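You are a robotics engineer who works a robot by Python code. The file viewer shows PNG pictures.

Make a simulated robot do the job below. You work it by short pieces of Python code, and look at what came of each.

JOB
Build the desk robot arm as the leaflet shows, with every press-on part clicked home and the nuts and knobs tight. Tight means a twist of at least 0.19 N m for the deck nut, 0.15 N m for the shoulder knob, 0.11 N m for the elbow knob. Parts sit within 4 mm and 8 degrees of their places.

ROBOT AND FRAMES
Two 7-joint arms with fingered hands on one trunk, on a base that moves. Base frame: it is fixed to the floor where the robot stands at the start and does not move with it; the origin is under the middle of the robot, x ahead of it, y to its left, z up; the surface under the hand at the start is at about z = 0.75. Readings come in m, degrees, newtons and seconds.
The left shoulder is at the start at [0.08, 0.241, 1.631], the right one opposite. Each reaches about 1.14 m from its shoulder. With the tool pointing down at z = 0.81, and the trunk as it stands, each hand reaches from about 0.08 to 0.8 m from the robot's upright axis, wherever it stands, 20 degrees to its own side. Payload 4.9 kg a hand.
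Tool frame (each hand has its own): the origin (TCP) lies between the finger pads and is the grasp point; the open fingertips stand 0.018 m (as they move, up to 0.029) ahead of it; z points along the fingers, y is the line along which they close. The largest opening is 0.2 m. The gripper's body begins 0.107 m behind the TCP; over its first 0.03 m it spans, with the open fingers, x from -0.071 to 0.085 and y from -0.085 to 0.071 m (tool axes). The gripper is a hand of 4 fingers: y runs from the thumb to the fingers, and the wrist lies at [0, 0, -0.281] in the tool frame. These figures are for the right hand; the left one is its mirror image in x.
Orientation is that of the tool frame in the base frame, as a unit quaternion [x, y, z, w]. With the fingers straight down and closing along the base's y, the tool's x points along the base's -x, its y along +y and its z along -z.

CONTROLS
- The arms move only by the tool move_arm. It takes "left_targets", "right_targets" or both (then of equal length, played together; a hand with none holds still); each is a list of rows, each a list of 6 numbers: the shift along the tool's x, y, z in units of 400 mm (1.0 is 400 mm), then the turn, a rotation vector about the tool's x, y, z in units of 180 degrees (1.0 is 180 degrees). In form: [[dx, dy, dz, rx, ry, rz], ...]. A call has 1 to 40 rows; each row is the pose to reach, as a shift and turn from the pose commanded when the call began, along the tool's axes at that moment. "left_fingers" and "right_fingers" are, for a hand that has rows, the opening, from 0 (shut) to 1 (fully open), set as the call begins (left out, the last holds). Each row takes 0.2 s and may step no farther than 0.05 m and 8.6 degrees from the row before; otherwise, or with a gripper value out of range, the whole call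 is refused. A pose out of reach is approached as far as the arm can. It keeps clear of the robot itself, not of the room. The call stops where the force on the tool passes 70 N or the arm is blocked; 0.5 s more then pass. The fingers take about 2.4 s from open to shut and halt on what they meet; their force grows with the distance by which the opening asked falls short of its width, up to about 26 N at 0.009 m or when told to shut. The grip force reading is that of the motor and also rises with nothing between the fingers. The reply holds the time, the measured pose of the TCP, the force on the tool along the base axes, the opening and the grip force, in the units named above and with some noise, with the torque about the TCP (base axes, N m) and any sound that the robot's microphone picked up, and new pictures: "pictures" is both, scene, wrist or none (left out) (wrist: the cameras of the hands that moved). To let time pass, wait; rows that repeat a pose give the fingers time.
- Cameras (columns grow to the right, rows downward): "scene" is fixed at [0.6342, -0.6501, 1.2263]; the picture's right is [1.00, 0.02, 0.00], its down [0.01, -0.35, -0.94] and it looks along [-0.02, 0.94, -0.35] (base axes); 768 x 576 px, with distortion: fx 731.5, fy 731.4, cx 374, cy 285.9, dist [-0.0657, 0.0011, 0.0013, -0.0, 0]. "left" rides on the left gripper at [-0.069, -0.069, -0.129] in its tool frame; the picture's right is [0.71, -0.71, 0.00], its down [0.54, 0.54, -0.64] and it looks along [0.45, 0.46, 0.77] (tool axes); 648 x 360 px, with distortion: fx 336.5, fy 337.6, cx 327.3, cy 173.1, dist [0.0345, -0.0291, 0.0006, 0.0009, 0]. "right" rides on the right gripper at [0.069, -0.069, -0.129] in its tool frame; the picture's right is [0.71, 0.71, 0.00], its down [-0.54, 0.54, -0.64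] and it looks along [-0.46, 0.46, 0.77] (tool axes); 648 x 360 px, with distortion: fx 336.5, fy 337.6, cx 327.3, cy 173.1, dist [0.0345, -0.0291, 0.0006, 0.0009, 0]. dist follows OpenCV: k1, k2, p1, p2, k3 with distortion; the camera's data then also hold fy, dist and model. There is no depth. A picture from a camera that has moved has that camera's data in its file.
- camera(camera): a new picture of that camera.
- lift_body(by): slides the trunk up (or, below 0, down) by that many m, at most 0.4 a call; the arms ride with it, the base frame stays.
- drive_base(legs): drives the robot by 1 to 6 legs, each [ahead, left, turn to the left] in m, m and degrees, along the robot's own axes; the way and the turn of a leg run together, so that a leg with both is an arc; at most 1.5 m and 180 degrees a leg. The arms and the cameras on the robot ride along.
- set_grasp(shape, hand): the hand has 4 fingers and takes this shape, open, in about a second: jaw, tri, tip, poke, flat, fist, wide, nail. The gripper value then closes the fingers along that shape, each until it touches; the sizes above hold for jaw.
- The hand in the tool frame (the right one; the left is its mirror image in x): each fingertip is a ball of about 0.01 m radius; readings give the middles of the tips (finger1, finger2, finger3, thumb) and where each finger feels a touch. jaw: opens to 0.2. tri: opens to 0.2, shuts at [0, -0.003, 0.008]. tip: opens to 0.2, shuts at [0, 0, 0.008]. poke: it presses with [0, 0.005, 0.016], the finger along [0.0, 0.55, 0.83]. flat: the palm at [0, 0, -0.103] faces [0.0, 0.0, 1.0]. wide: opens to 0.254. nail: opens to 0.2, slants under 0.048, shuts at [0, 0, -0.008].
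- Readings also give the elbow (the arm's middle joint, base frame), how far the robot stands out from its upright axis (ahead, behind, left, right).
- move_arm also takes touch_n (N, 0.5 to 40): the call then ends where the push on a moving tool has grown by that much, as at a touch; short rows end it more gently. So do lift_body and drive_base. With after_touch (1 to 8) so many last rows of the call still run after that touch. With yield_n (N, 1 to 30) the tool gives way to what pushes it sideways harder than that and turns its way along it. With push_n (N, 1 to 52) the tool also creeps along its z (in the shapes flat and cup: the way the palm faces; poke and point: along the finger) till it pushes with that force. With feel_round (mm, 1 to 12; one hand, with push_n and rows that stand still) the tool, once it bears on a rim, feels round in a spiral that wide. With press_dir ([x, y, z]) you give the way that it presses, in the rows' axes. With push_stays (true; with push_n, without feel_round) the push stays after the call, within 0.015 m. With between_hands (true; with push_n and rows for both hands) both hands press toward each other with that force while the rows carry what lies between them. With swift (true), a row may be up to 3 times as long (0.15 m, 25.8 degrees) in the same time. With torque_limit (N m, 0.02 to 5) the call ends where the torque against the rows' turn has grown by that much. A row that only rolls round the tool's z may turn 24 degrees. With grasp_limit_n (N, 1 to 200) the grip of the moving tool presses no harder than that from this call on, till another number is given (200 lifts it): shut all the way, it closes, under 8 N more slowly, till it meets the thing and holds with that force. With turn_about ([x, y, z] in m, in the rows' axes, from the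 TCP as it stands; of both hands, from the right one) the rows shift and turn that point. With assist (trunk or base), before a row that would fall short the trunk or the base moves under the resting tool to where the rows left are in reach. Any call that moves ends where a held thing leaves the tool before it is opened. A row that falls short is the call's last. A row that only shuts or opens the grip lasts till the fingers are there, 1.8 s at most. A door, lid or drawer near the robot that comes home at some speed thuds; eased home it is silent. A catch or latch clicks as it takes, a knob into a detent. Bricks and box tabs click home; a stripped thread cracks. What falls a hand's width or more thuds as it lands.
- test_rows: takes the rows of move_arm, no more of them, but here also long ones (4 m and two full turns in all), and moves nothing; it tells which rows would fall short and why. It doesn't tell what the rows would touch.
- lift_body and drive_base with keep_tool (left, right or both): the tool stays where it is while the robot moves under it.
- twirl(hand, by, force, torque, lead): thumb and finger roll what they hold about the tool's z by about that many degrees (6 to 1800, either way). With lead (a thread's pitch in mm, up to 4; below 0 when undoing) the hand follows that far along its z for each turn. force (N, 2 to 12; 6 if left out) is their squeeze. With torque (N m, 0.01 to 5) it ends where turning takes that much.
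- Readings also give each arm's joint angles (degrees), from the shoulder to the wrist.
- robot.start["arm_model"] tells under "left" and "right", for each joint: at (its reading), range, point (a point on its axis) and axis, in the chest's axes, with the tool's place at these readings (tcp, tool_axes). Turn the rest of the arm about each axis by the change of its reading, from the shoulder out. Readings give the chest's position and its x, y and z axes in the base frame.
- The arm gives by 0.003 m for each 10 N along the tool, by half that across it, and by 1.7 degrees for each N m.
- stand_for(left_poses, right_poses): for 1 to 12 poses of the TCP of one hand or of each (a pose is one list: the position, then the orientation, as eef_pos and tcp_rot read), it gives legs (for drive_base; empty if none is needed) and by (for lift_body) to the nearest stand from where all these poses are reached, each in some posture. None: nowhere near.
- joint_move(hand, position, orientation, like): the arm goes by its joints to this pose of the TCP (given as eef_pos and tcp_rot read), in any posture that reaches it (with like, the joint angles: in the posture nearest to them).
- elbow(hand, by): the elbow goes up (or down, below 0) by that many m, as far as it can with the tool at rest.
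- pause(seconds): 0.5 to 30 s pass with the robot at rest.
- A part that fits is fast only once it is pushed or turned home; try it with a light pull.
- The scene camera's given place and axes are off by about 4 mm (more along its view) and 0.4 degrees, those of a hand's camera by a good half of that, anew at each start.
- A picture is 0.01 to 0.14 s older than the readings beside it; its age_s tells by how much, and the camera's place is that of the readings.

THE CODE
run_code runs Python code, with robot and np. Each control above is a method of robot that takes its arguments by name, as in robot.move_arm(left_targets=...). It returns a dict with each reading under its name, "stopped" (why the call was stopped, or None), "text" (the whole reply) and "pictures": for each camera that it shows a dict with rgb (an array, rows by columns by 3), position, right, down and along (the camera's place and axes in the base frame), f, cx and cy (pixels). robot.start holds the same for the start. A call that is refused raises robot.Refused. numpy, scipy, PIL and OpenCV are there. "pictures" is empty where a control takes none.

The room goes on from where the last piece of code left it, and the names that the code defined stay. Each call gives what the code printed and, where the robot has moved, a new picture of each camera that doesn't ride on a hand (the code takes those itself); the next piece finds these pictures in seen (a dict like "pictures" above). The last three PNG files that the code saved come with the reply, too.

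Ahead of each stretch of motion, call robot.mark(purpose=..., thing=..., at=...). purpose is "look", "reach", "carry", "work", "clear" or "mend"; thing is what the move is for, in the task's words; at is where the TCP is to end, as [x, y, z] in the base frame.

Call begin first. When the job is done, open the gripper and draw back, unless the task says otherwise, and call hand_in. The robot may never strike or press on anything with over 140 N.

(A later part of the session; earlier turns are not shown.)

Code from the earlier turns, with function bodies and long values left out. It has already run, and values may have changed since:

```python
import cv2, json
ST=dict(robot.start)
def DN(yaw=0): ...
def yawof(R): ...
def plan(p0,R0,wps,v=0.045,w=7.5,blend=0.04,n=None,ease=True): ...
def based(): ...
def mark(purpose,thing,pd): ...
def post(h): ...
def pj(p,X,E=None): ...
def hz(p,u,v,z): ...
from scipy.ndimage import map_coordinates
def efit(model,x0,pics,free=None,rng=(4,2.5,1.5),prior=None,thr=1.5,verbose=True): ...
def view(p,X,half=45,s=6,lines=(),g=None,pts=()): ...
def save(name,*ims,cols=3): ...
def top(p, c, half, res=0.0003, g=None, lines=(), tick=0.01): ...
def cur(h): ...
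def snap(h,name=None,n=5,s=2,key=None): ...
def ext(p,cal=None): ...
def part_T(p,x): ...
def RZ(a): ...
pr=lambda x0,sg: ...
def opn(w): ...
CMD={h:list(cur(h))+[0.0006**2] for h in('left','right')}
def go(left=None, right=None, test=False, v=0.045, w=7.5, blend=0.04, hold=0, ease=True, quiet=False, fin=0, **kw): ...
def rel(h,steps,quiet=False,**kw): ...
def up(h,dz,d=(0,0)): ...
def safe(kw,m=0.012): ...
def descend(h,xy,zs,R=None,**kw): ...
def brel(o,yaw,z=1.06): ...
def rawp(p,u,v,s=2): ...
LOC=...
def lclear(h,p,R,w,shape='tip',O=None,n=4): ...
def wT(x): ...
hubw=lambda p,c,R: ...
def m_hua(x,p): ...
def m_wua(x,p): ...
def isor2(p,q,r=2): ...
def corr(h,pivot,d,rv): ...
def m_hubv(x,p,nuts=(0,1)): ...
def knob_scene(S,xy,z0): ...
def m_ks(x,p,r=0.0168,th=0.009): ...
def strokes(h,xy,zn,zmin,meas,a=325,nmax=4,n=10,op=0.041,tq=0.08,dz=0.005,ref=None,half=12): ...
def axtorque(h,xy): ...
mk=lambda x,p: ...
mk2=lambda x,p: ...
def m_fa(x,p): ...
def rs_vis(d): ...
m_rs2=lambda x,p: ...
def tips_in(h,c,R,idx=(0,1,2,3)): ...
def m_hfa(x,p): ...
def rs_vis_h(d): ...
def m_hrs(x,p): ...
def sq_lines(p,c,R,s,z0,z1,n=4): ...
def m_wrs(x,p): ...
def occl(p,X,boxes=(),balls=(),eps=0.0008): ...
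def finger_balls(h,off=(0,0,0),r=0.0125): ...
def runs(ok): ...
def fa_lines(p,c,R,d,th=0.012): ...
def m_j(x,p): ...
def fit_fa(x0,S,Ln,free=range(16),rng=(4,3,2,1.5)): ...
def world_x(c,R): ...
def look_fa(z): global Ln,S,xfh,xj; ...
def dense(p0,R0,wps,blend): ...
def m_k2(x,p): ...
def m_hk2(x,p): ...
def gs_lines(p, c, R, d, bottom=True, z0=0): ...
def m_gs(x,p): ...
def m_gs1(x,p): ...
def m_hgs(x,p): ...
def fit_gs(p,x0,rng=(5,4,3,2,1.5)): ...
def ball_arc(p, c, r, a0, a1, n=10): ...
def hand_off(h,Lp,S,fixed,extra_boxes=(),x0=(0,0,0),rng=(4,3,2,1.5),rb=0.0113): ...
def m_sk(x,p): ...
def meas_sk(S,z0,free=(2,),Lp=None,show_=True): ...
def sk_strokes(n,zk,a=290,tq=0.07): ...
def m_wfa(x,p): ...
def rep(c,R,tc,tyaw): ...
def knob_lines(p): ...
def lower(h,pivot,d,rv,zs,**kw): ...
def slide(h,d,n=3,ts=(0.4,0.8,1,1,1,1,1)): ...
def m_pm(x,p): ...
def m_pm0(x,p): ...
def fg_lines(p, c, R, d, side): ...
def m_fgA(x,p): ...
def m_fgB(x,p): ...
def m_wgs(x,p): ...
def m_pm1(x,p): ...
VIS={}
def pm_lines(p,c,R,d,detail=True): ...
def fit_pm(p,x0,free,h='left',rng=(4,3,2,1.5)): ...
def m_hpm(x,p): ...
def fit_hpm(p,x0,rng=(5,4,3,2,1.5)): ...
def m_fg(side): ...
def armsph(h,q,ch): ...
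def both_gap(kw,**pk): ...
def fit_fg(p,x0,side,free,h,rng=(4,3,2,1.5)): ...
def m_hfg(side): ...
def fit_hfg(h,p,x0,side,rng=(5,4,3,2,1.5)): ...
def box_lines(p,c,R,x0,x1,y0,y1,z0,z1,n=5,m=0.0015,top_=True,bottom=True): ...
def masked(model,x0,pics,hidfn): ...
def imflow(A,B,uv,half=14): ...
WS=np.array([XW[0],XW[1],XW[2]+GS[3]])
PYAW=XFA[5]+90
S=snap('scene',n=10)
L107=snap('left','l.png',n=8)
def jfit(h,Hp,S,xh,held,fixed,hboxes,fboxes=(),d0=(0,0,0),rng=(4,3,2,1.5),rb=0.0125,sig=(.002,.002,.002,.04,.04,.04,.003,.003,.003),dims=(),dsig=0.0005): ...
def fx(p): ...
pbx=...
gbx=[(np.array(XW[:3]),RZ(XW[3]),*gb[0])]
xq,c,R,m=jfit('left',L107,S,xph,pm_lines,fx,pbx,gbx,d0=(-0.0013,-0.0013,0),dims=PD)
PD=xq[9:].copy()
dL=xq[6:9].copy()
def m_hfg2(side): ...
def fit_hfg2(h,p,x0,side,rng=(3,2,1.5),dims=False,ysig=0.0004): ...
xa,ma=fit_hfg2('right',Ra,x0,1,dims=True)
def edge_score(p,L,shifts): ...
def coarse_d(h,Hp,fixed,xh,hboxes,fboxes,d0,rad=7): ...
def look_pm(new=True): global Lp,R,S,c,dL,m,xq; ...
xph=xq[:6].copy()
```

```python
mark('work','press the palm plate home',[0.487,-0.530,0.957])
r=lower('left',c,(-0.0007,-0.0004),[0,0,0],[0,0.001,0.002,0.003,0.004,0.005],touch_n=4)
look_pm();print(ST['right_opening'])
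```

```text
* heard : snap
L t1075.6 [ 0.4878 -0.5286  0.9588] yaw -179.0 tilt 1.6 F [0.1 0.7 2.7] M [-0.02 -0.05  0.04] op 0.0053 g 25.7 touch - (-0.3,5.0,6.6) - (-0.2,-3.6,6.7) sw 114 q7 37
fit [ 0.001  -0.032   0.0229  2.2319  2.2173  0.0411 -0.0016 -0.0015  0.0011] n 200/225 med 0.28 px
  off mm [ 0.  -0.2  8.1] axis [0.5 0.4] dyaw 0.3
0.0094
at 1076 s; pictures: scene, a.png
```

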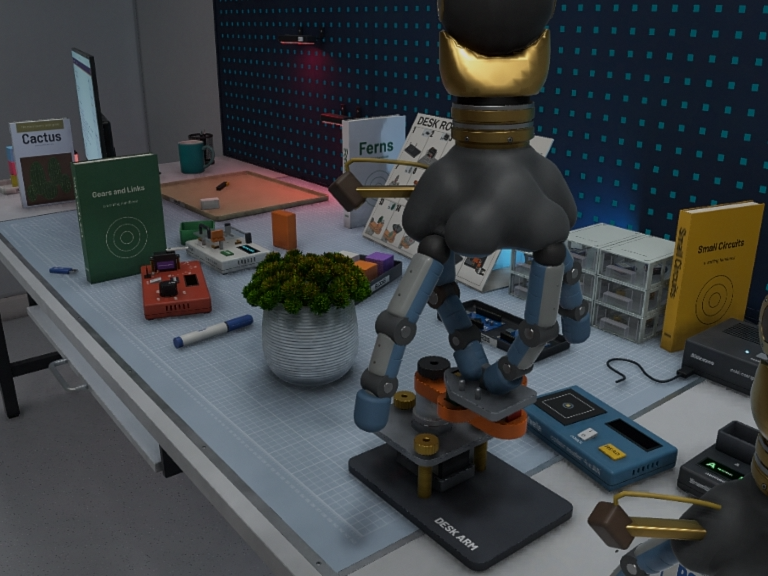

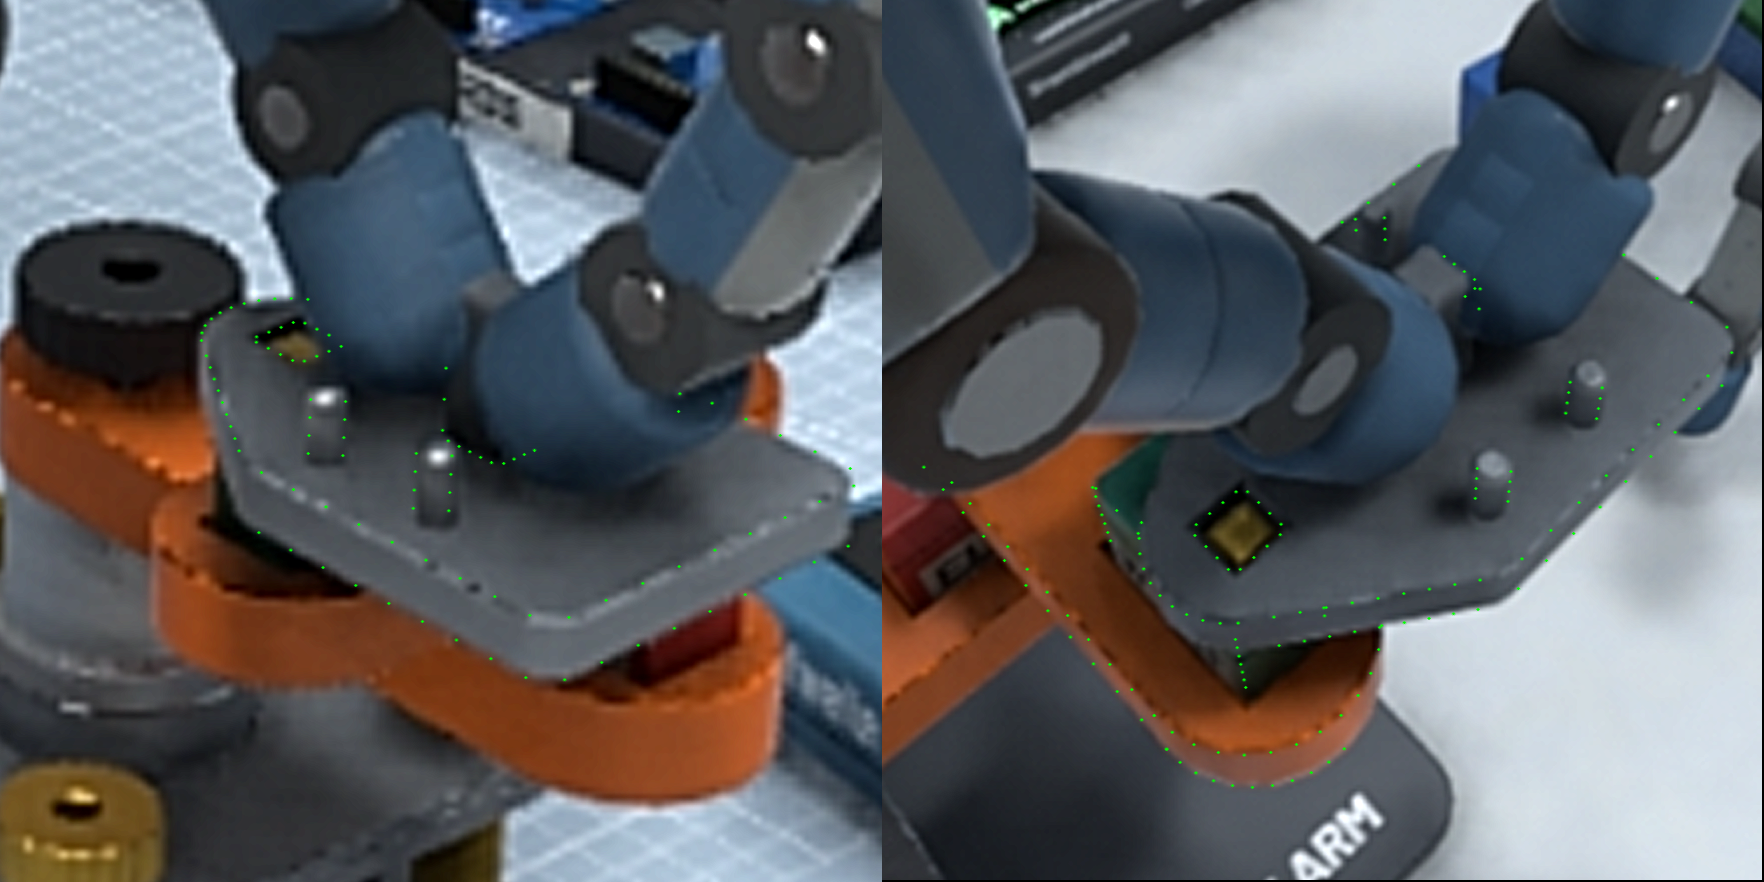

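```python
XP=world_x(c,R)
pL=brel((0.64,0.30),300,1.07)
mark('clear','let go of the palm plate',pL[0])
r=rel('left',[(0,0,0.001)]*3,left_fingers=opn(0.026))
Lq=snap('left',n=3);save('a.png',view(Lq,WS+[0.005,-0.025,0.015],80,4))
kw=dict(left=[up('left',0.06),(np.array([0.62,-0.37,1.06]),DN(235)),pL])
safe(kw)
```

```text
L t1077.4 [ 0.4872 -0.5294  0.9572] yaw -178.9 tilt 1.6 F [-0.2 -0.1  0. ] M [0. 0. 0.] op 0.0277 g 0.1  sw 114 q7 38
 check left ('plant', 0.133) monitor 0.519 ikerr 0.00 q [  54  104 -112  109   96  -65   98]
20 every row is in reach
at 1077 s; pictures: scene, a.png
```

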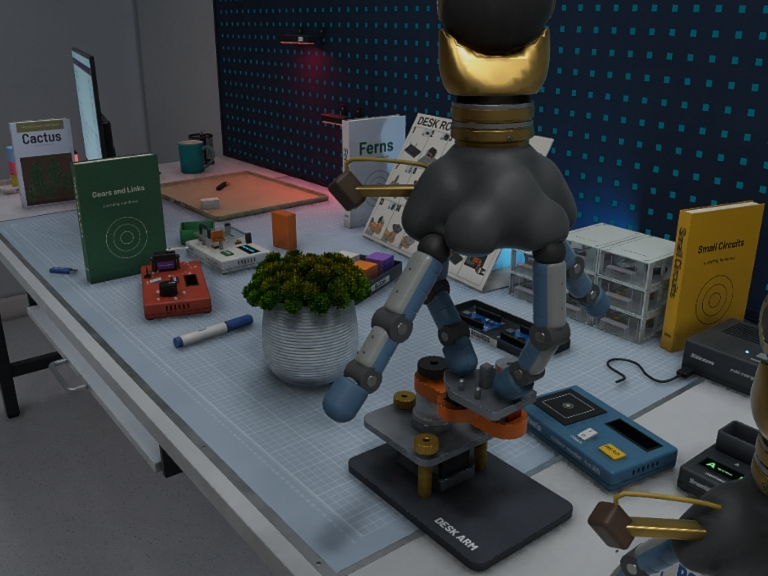

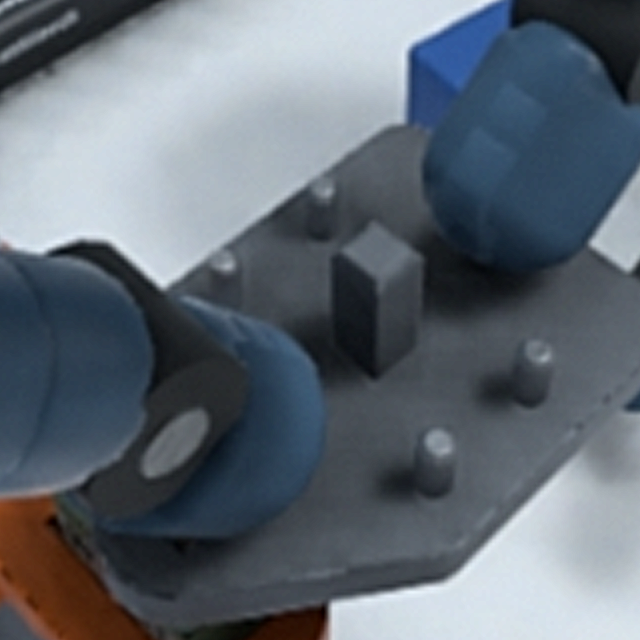

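```python
mark('carry','black gripper finger onto the front pair of pins',[0.468,-0.553,0.954])
kw['right']=[up('right',0.10),(np.array([0.49,-0.71,0.99]),DN(-89))]
print(both_gap(kw));safe(kw);r=go(**kw)
S=snap('scene',n=12);R111=snap('right','r.png',n=8);VIS.clear()
def m_wpm(x,p):
    c,R=wT(x);return pm_lines(p,c,R,x[6:19])
x0=np.r_[XP,PD];x0[6+7]=0.0075;x0[6+8]=0.020
cP,RP_=wT(XP);m=masked(m_wpm,x0,[S],lambda p,i,l:occl(p,l,[(cP,RP_,*pbx[-1])],eps=0.003))
xs_=efit(m,x0,[S],rng=(2,1.5),prior=pr(x0,[.0004,.0004,.0004,.006,.006,0.4]+[.0004]*13));print(XP)
save('a.png',view(S,WS+[0,-0.025,0.012],54,9,lines=m(xs_,S)))
```

```text
[0.113 0.12  0.136 0.158 0.162 0.161 0.164 0.172 0.182 0.186 0.195 0.209 0.229 0.255 0.285 0.318 0.353 0.358 0.358 0.358]
 check left ('plant', 0.133) monitor 0.519 ikerr 0.00 q [  54  104 -112  109   96  -65   98]
 check right ('plant', 0.421) monitor 1.185 ikerr 0.00 q [  59   95 -117  127   77  -65   52]
20 every row is in reach
L t1082.6 [ 0.7681 -0.1932  1.0715] yaw -60.0 tilt 0.3 F [ 0.   0.4 -0.2] M [ 0.04 -0.02  0.  ] op 0.0277 g 0.0  sw 120 q7 98
R t1082.6 [ 0.489  -0.7097  0.9888] yaw -89.0 tilt 0.3 F [ 0.4 -1.2 -1. ] M [ 0.02  0.02 -0.04] op 0.0094 g 6.5 touch - (-0.7,6.6,9.0) - (0.7,-6.0,9.8) sw 109 q7 52
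   err [[-0.1, 1.2, 1.5], [-1.0, 0.3, -1.2]]
fit [  0.4866  -0.4981   0.9363  -0.0042  -0.0021 -88.2939   0.0117   0.018    0.0268   0.0664   0.0076   0.008    0.0326   0.0077   0.0197   0.0234   0.0411
   0.0192   0.01  ] n 137/143 med 0.21 px
[  0.4868  -0.4987   0.9362  -0.0062   0.0088 -88.579 ]
at 1083 s; pictures: scene, r.png, a.png
```

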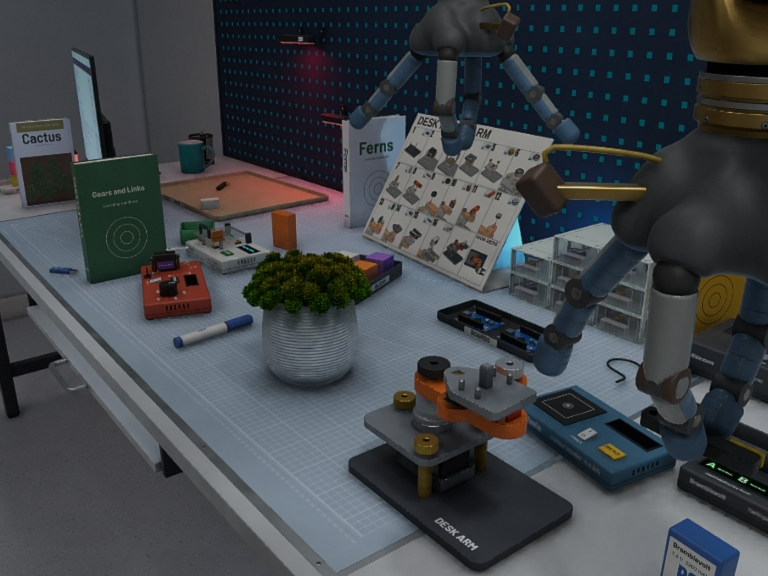

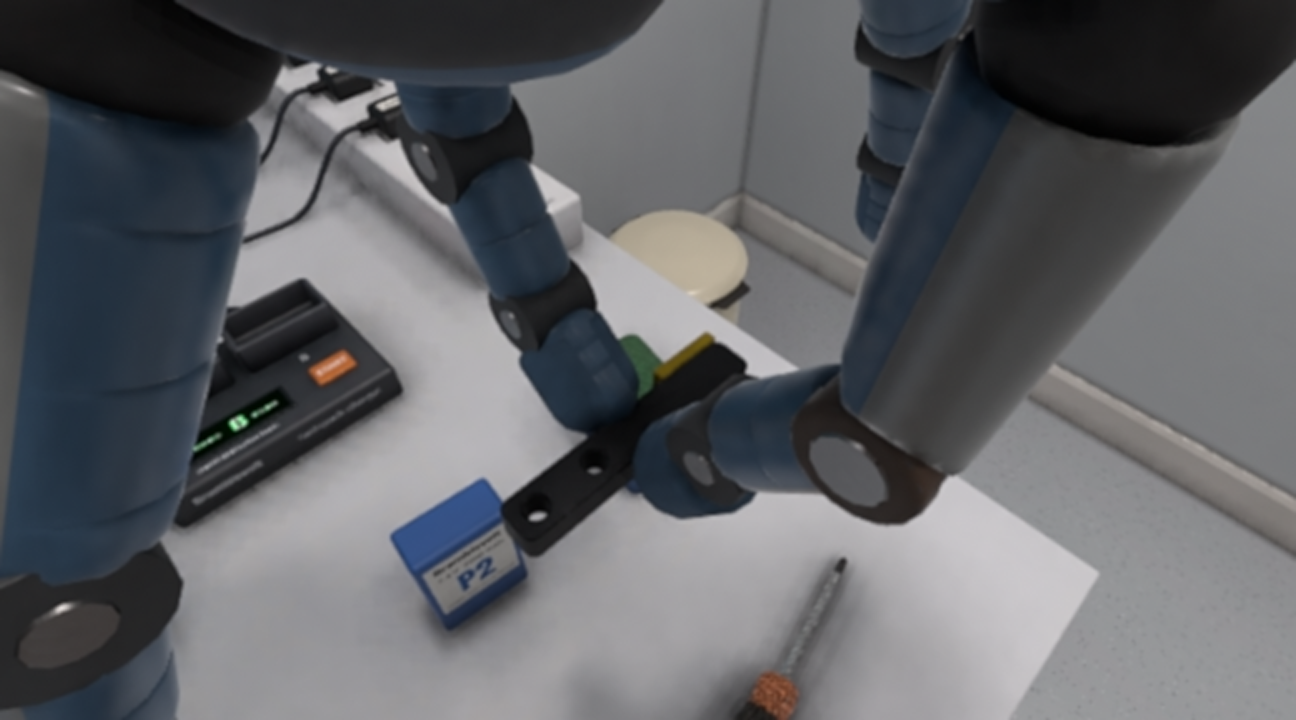

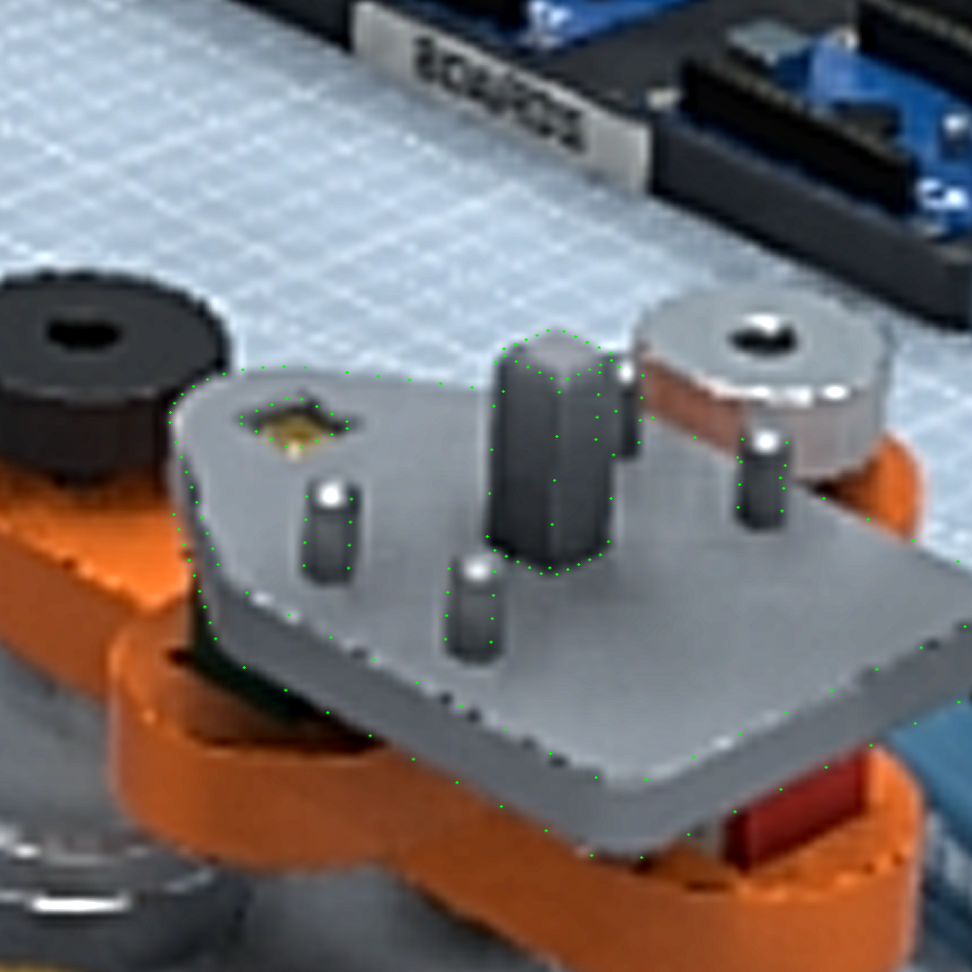

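```python
XP=xs_[:6].copy();PD=xs_[6:].copy();PD[12]=0.009;cP,RP_=wT(XP)
PINB=cP+RP_.apply([PD[9],-PD[11],0]);PINA=cP+RP_.apply([PD[9],PD[11],0]);print(PINB,PINA)
FG=np.array([0.0063,0.070,0.012,0.0095,0.0177,0.0031,0.0225,0.0042])
x0=np.r_[xa[:6],FG];xf_,m=fit_hfg2('right',R111,x0,1)
Rr=DN(XP[5]+0.2);pr_=PINB+[0,0,0.0245]-Rr.apply(xf_[:3]);print(pr_)
kw=dict(right=[(np.r_[pr_[:2]+[0.002,-0.03],0.992],Rr),(np.r_[pr_[:2],0.985],Rr),(pr_,Rr)])
safe(kw);r=go(**kw,v=0.035,blend=0.012,fin=1)
S=snap('scene',n=12);R112=snap('right','r.png',n=8);xf_,m=fit_hfg2('right',R112,xf_,1);c,R=part_T(R112,xf_)
save('a.png',view(S,PINB+[0,-0.025,0.012],63,7,lines=fg_lines(S,c,R,FG,1)),view(R112,PINB+[0.005,-0.015,0.012],110,4,lines=m(xf_,R112)+pm_lines(R112,cP,RP_,PD),g=1.6))
```

```text
[ 0.4681 -0.5221  0.9364] [ 0.5065 -0.521   0.9364]
in hand [31.   2.4 11.6] ypr [-0.4 -0.5  1.8] [ 6.3 70.  12.   9.5 17.7  3.1 22.5  4.2]
[ 0.4667 -0.5531  0.9724]
 check right ('plant', 0.267) monitor 1.031 ikerr 0.00 q [  40   94 -120  133   71  -66   78]
6 every row is in reach
STOPPED: stopped in row 8 (right hand): the held thing left the tool; the commanded pose is now the measured one
  * heard : thud
R t1084.5 [ 0.4667 -0.5579  0.9857] yaw -88.1 tilt 0.4 F [-0.6  0.7 -0.2] M [-0.03 -0.   -0.02] op 0.0 g 4.1  sw 102 q7 76
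   err [[-0.0, -4.7, 13.3]]
in hand [32.3  0.1  6.8] ypr [-0.6 -0.9 18.7] [ 6.3 70.  12.   9.5 17.7  3.1 22.5  4.2]
at 1085 s; pictures: scene, r.png, a.png
```

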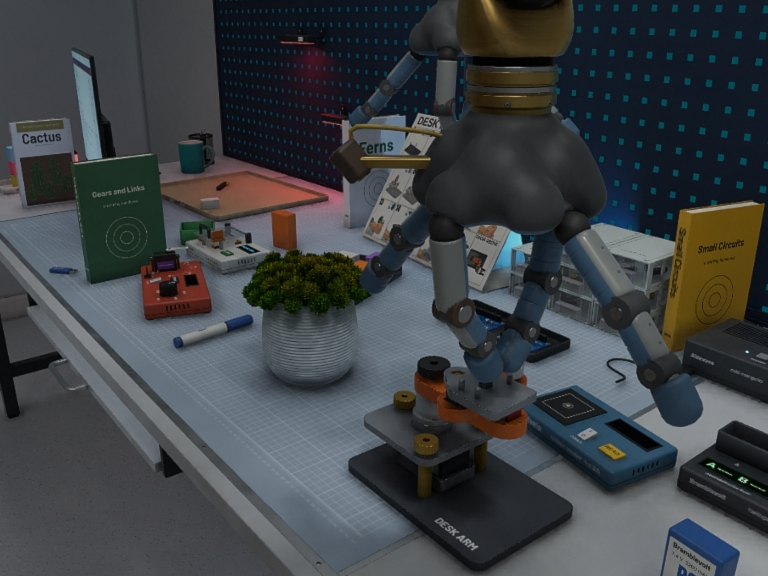

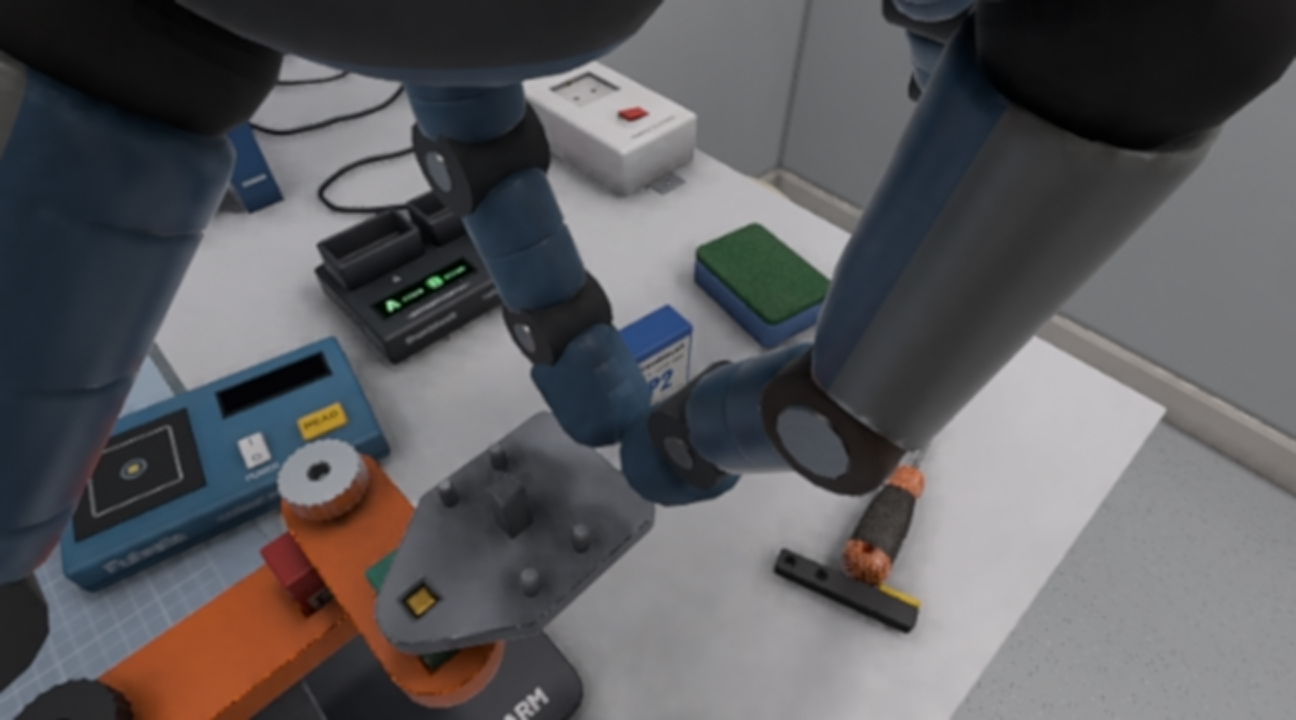

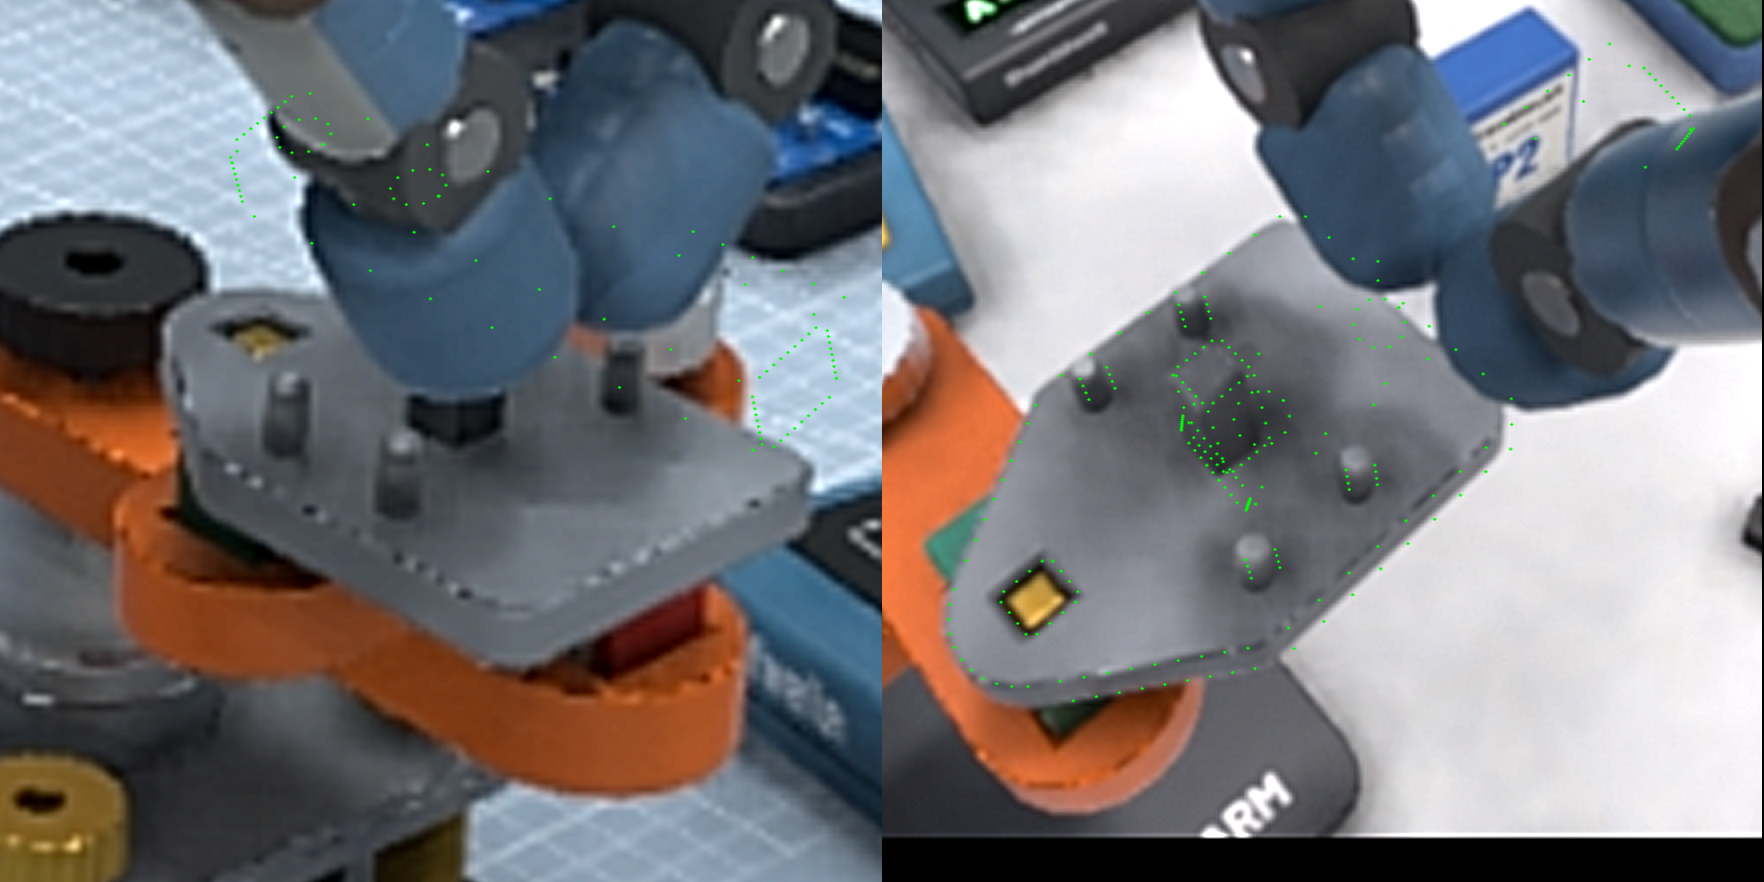

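```python
ZD=0.7495
A_=hz(R112,*rawp(R112,790,559),ZD+0.0095);B_=hz(R112,*rawp(R112,905,612),ZD+0.0095);print(A_,B_)
yw=np.degrees(np.arctan2(*(B_-A_)[[1,0]]))
xb3,m=fit_fg(R112,np.r_[A_,yw,FG],1,[0,1,3],'right')
save('a.png',view(R112,(A_+B_)/2,60,7,lines=m(xb3,R112),g=1.5),top(R112,(0.43,-0.68,ZD+0.01),0.12,0.0003),top(L107,(0.43,-0.68,ZD+0.01),0.12,0.0003))
print(based(),post('right'))
```

```text
[ 0.4576 -0.6667  0.759 ] [ 0.3974 -0.688   0.759 ]
fit [   0.4572   -0.6657    0.759  -159.7126    0.0063    0.07      0.012     0.0095    0.0177    0.0031    0.0225    0.0042] n 80/81 med 0.27 px
[  0.0701  -0.3059 -16.0454] (np.float64(101.5), ('plant', 0.252, 1.007))
at 1085 s; pictures: none, as the robot has not moved
```

```python
save('a2.png',view(R112,(A_+B_)/2,45,7,lines=m(xb3,R112),g=1.5),top(R112,(0.44,-0.70,ZD+0.01),0.11,0.00035),top(L107,(0.44,-0.70,ZD+0.01),0.11,0.00035))
```

```text
at 1085 s; pictures: a2.png
```

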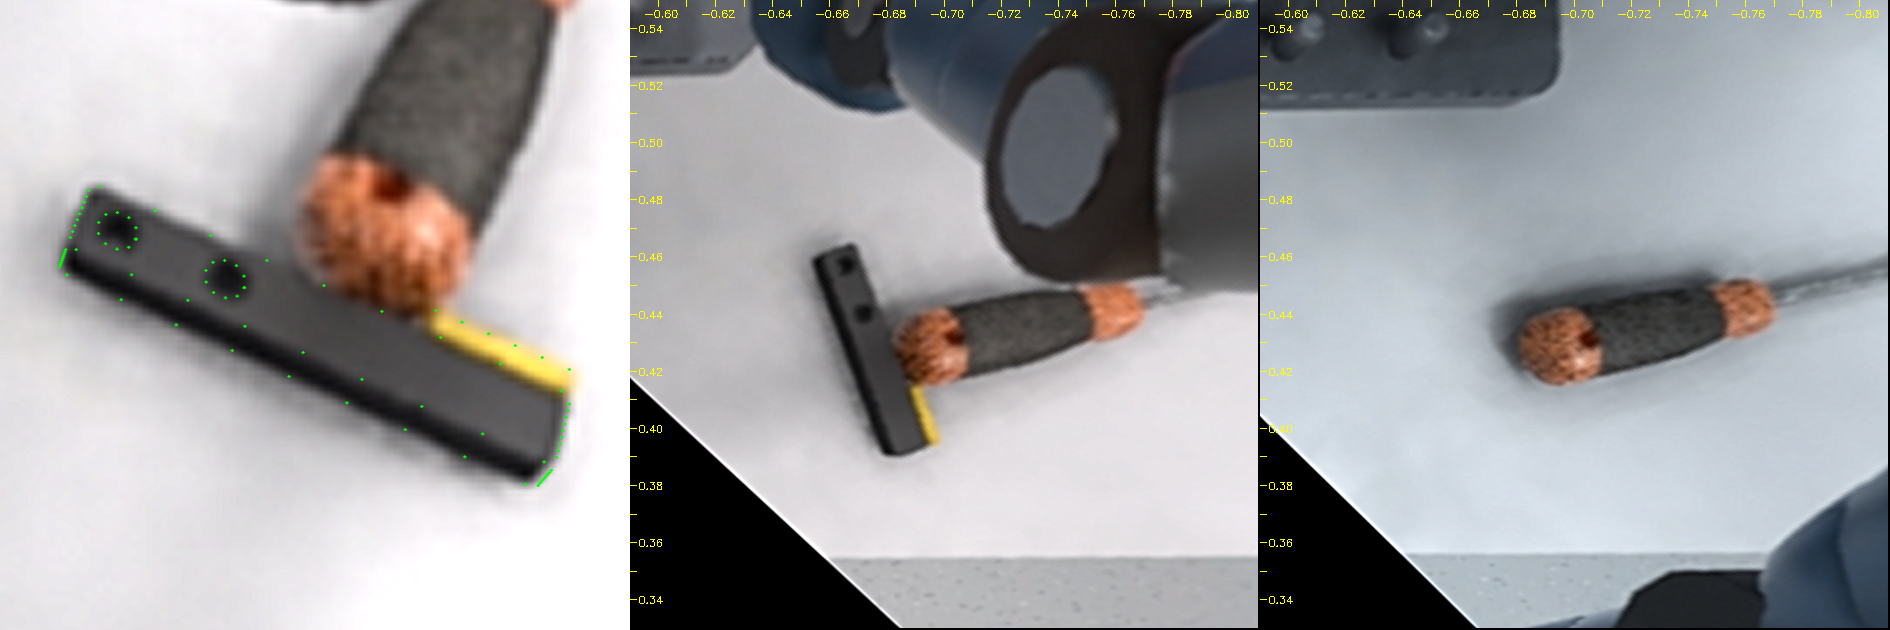

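```python
LOC['palm']=((0.4874,-0.526,0.9325),(0.027,0.039,0.004),0);LOC['post']=((0.4876,-0.5307,0.946),(0.004,0.004,0.010),0)
LOC['fore']=((0.52,-0.498,0.904),(0.051,0.017,0.006),0);LOC['upper']=((0.5517,-0.447,0.864),(0.02,0.071,0.008),0);LOC['ek']=((0.5525,-0.4974,0.917),(0.013,0.013,0.0075),0);LOC['sk']=((0.551,-0.396,0.879),(0.017,0.017,0.007),0)
LOC['sd']=((0.434,-0.725,0.762),(0.0125,0.045,0.012),10);LOC['sd2']=((0.451,-0.805,0.757),(0.003,0.04,0.005),10)
FM=xb3[:3]+RZ(xb3[3]).apply([(FG[1]-FG[0])/2,0,0]);yw=xb3[3]+90;print(FM,yw)
mark('mend','pick the fallen black gripper finger up again',[FM[0],FM[1],0.768])
kw=dict(right=[(np.array([0.44,-0.655,0.965]),DN(yw-4)),(np.r_[FM[:2],0.89],DN(yw)),(np.r_[FM[:2],0.815],DN(yw))])
safe(kw)
for p_,R_ in plan(*CMD['right'][:2],kw['right'])+[(np.r_[FM[:2],0.769],DN(yw))]: print(p_.round(3),round(yawof(R_)),lclear('right',p_,R_,0.092,n=3))
```

```text
[ 0.4274 -0.6767  0.759 ] -69.71258532460831
 check right ('plant', 0.293) monitor 1.05 ikerr 0.00 q [  61   76 -132  122   53  -65   38]
8 every row is in reach
[ 0.462 -0.574  0.982] -86 [('palm', 27), ('post', 36), ('ek', 69)]
[ 0.454 -0.605  0.976] -81 [('palm', 33), ('post', 54), ('fore', 77)]
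[ 0.444 -0.641  0.964] -75 [('palm', 52), ('post', 69), ('fore', 79)]
[ 0.435 -0.663  0.936] -72 [('palm', 58), ('post', 75), ('fore', 76)]
[ 0.43  -0.673  0.897] -70 [('palm', 56), ('fore', 79), ('post', 85)]
[ 0.427 -0.677  0.856] -70 [('palm', 58), ('sd', 73), ('blue', 80)]
[ 0.427 -0.677  0.827] -70 [('sd', 50), ('desk', 57), ('palm', 63)]
[ 0.427 -0.677  0.815] -70 [('sd', 41), ('desk', 45), ('sd2', 57)]
[ 0.427 -0.677  0.769] -70 [('desk', -1), ('sd2', 17), ('sd', 29)]
at 1085 s; pictures: scene
```

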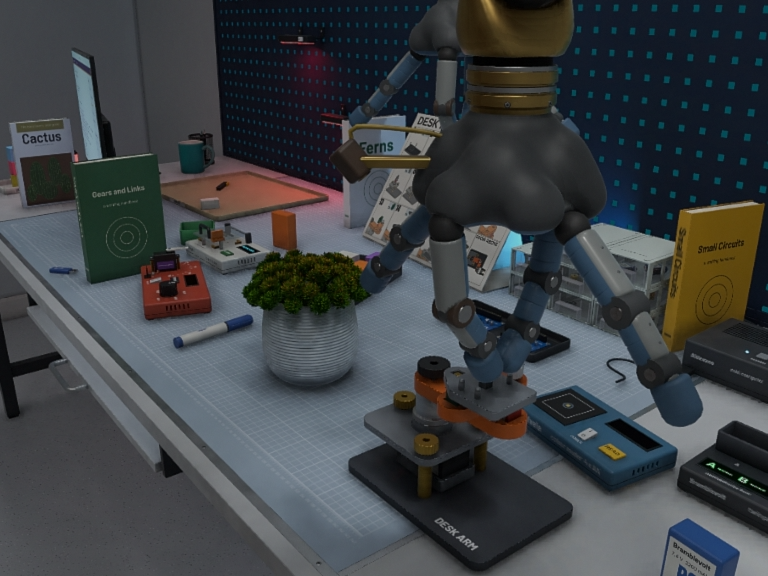

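```python
r=go(**kw,right_fingers=opn(0.092),fin=1)
R113=snap('right','r.png',n=10)
xb4,m=fit_fg(R113,xb3,1,[0,1,3],'right',rng=(6,4,3,2,1.5));xb4,m=fit_fg(R113,xb4,1,[0,1,3,4,5,6,7,8,9,10,11],'right',rng=(2,1.5))
FM=xb4[:3]+RZ(xb4[3]).apply([(xb4[5]-xb4[4])/2,0,0]);print(FM,tips_in('right',FM,RZ(xb4[3])))
save('a.png',view(R113,FM,100,4.5,lines=m(xb4,R113),g=1.5))
```

```text
R t1087.0 [ 0.4276 -0.6792  0.8126] yaw -69.9 tilt 0.1 F [ 0.5 -1.3  0.2] M [ 0.02 -0.   -0.02] op 0.0905 g 0.1  sw 110 q7 44
   err [[0.2, -2.5, -2.4]]
fit [   0.4572   -0.6676    0.759  -163.0063    0.0063    0.07      0.012     0.0095    0.0177    0.0031    0.0225    0.0042] n 72/97 med 0.36 px
fit [   0.4569   -0.6675    0.759  -162.3191    0.0064    0.0697    0.0116    0.0092    0.0179    0.0035    0.0225    0.0027] n 81/97 med 0.26 px
[ 0.4268 -0.6772  0.759 ] [[   5.5 -144.1   67.5]
 [ -56.1    0.5   44.1]
 [  -6.   148.3   66.7]
 [  56.1    4.3   44.8]]
at 1087 s; pictures: scene, r.png, a.png
```

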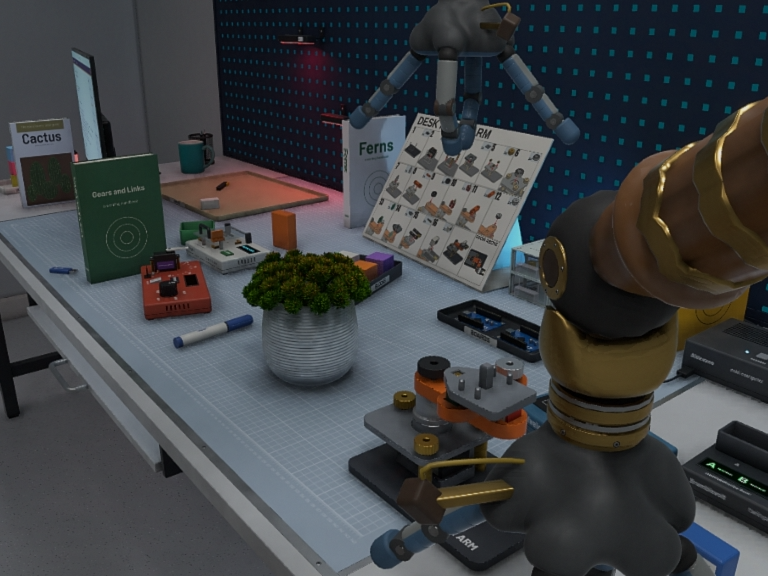

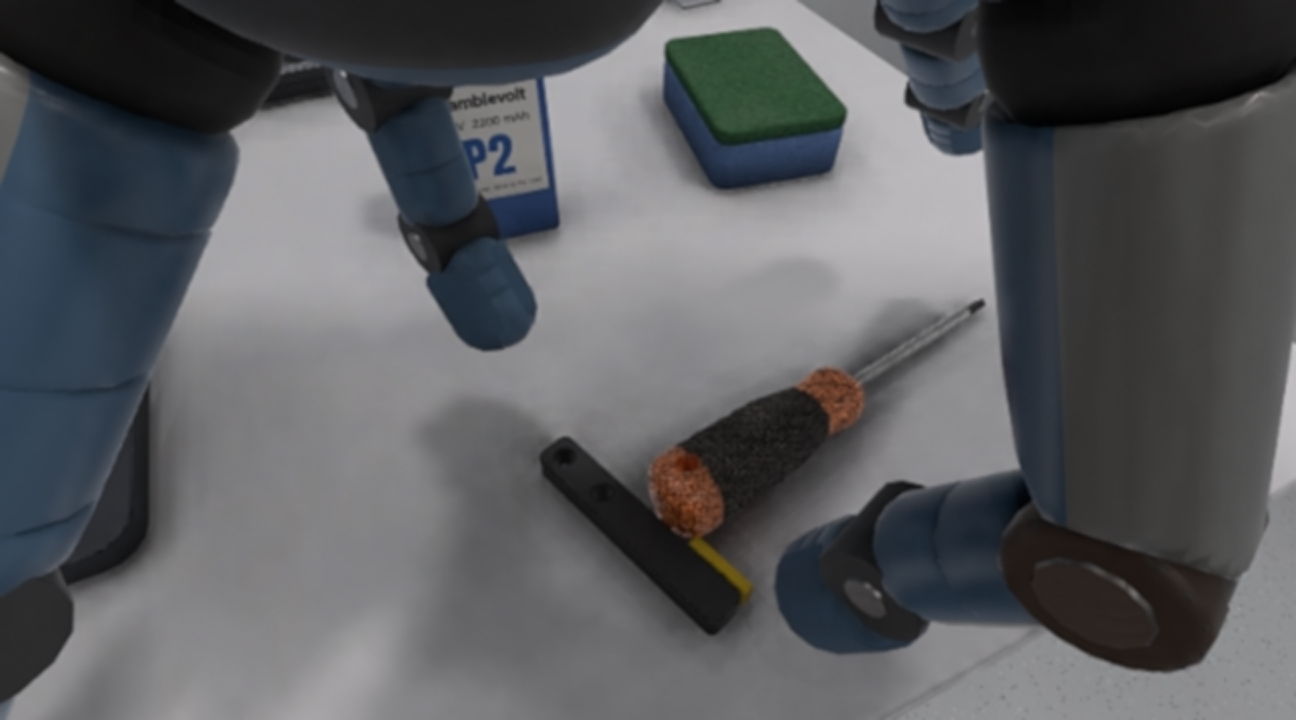

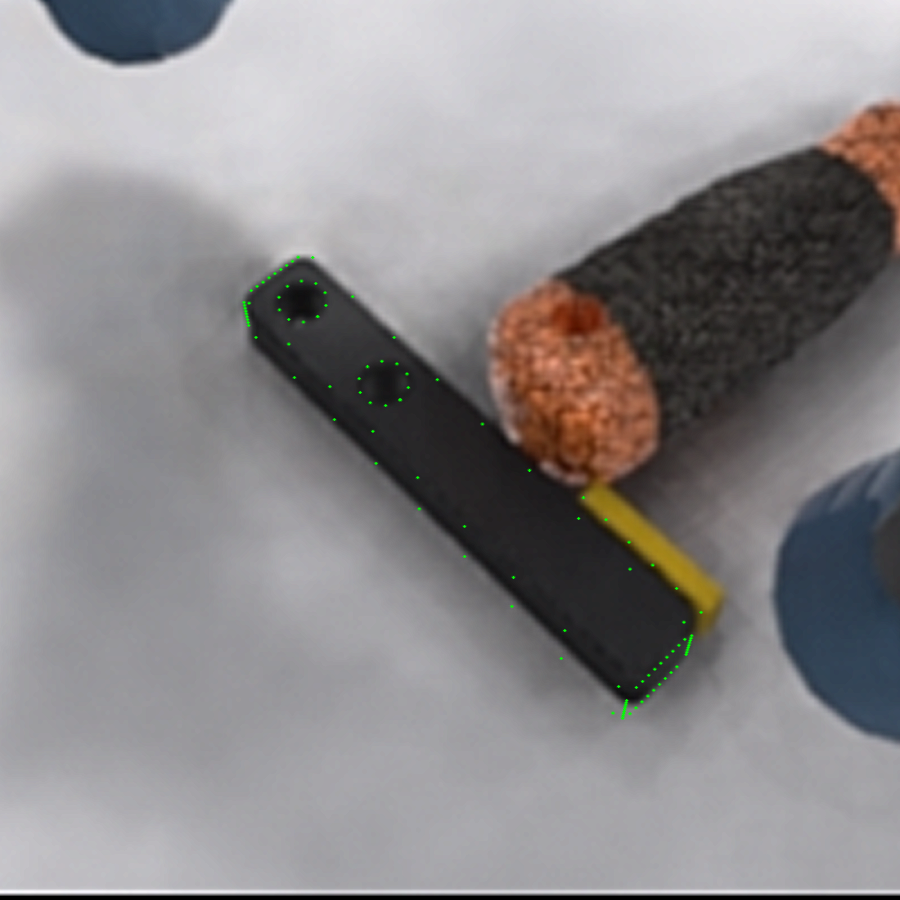

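```python
FG=np.array([0.0063,0.0695,0.0118,0.0093,0.0177,0.0032,0.0225,0.0042])
def coarse_fg(p,x0,side,h,dy=np.arange(-4,4.1,0.7),rad=5):
    fb=finger_balls(h,r=0.012);best=(-1,);sh=np.array([(a,b) for a in np.arange(-rad,rad+.1,0.5) for b in np.arange(-rad,rad+.1,0.5)])
    mid=np.array([0.032,0,0]);cm=x0[:3]+RZ(x0[3]).apply(mid)
    for d in dy:
        R_=RZ(x0[3]+d);L=[l[run] for l in fg_lines(p,cm-R_.apply(mid),R_,x0[4:12],side) for run in runs(~occl(p,l,(),fb))];sc=edge_score(p,L,sh)
        if sc.max()>best[0]: best=(sc.max(),d,sh[sc.argmax()])
    u=pj(p,cm[None])[0]+best[2];cm=hz(p,u[0],u[1],cm[2]);x=x0.copy();x[3]+=best[1];x[:3]=cm-RZ(x[3]).apply(mid);return x
x0=np.r_[xb3[:4],FG];x0=coarse_fg(R113,x0,1,'right');print(x0[:4])
xb4,m=fit_fg(R113,x0,1,[0,1,3],'right',rng=(2,1.5))
FM=xb4[:3]+RZ(xb4[3]).apply([(xb4[5]-xb4[4])/2,0,0]);print(FM,tips_in('right',FM,RZ(xb4[3])))
save('a.png',view(R113,FM,80,5.5,lines=m(xb4,R113),g=2.5))
```

```text
[   0.4565   -0.6672    0.759  -159.5126]
fit [   0.4567   -0.6676    0.759  -160.3722    0.0063    0.0695    0.0118    0.0093    0.0177    0.0032    0.0225    0.0042] n 86/97 med 0.39 px
[ 0.427  -0.6782  0.759 ] [[   0.4 -145.2   67.5]
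 [ -56.2    1.4   44.1]
 [  -1.1  147.4   66.7]
 [  56.1    1.3   44.8]]
at 1087 s; pictures: a.png
```

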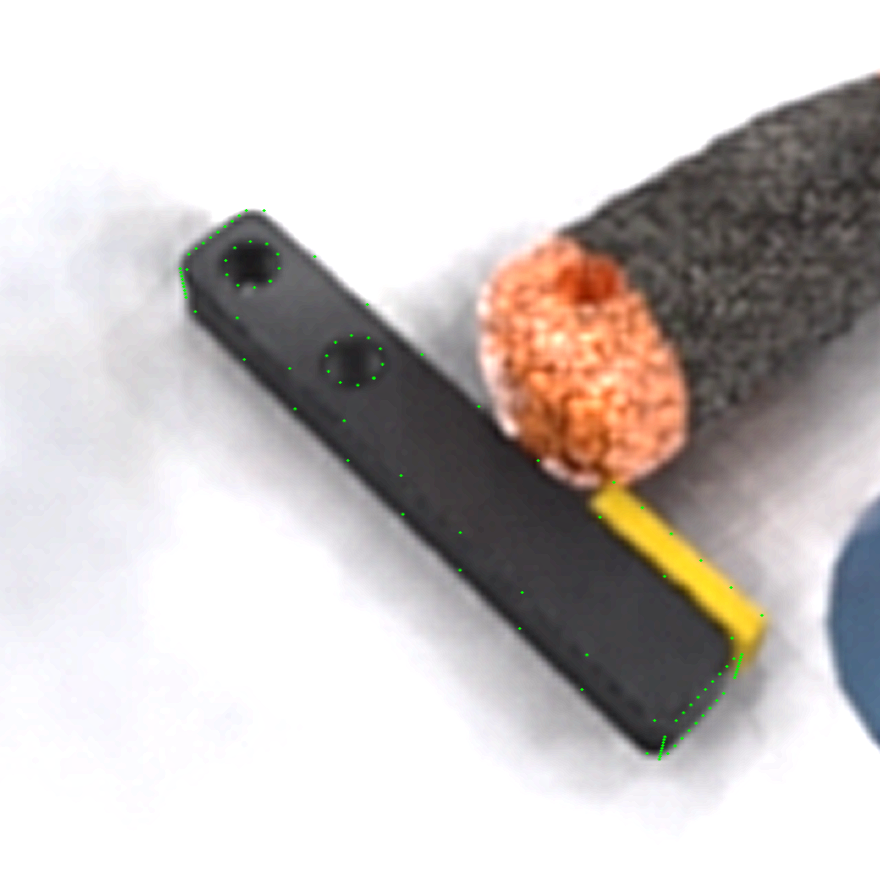

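```python
v_=RZ(xb4[3]).apply([0,-0.001,0]);p=CMD['right'][0];print(p-cur('right')[0])
r=descend('right',p[:2]+v_[:2],[0.804,0.793,0.784,0.778,0.774,0.7715,0.770,0.7685,0.767,0.7655],R=DN(xb4[3]+90),touch_n=3,right_fingers=opn(0.084))
R114=snap('right',n=10);x0=coarse_fg(R114,xb4,1,'right',dy=np.arange(-2,2.1,0.5))
xb5,m=fit_fg(R114,x0,1,[0,1,3],'right',rng=(2,1.5))
FM=xb5[:3]+RZ(xb5[3]).apply([(xb5[5]-xb5[4])/2,0,0]);print(FM,tips_in('right',FM,RZ(xb5[3])))
save('a.png',view(R114,FM,120,3.5,lines=m(xb5,R114),g=2))
```

```text
[-0.0001  0.0012  0.0012]
STOPPED: stopped in row 10 (right hand): the force on the tool changed by as much as was asked; the commanded pose now lies on the row's line, as far along as the tool got
R t1090.0 [ 0.428  -0.6775  0.7695] yaw -70.3 tilt 0.5 F [-0.5  0.   0.2] M [ 0.01 -0.01  0.04] op 0.0825 g 0.0  sw 107 q7 42
fit [   0.4581   -0.6661    0.759  -159.57      0.0063    0.0695    0.0118    0.0093    0.0177    0.0032    0.0225    0.0042] n 78/97 med 0.25 px
[ 0.4285 -0.6771  0.759 ] [[  -1.2 -145.9   24.5]
 [ -50.2    0.8    2.7]
 [   2.2  144.6   20.1]
 [  52.5   -1.2    2.2]]
at 1090 s; pictures: scene, a.png
```

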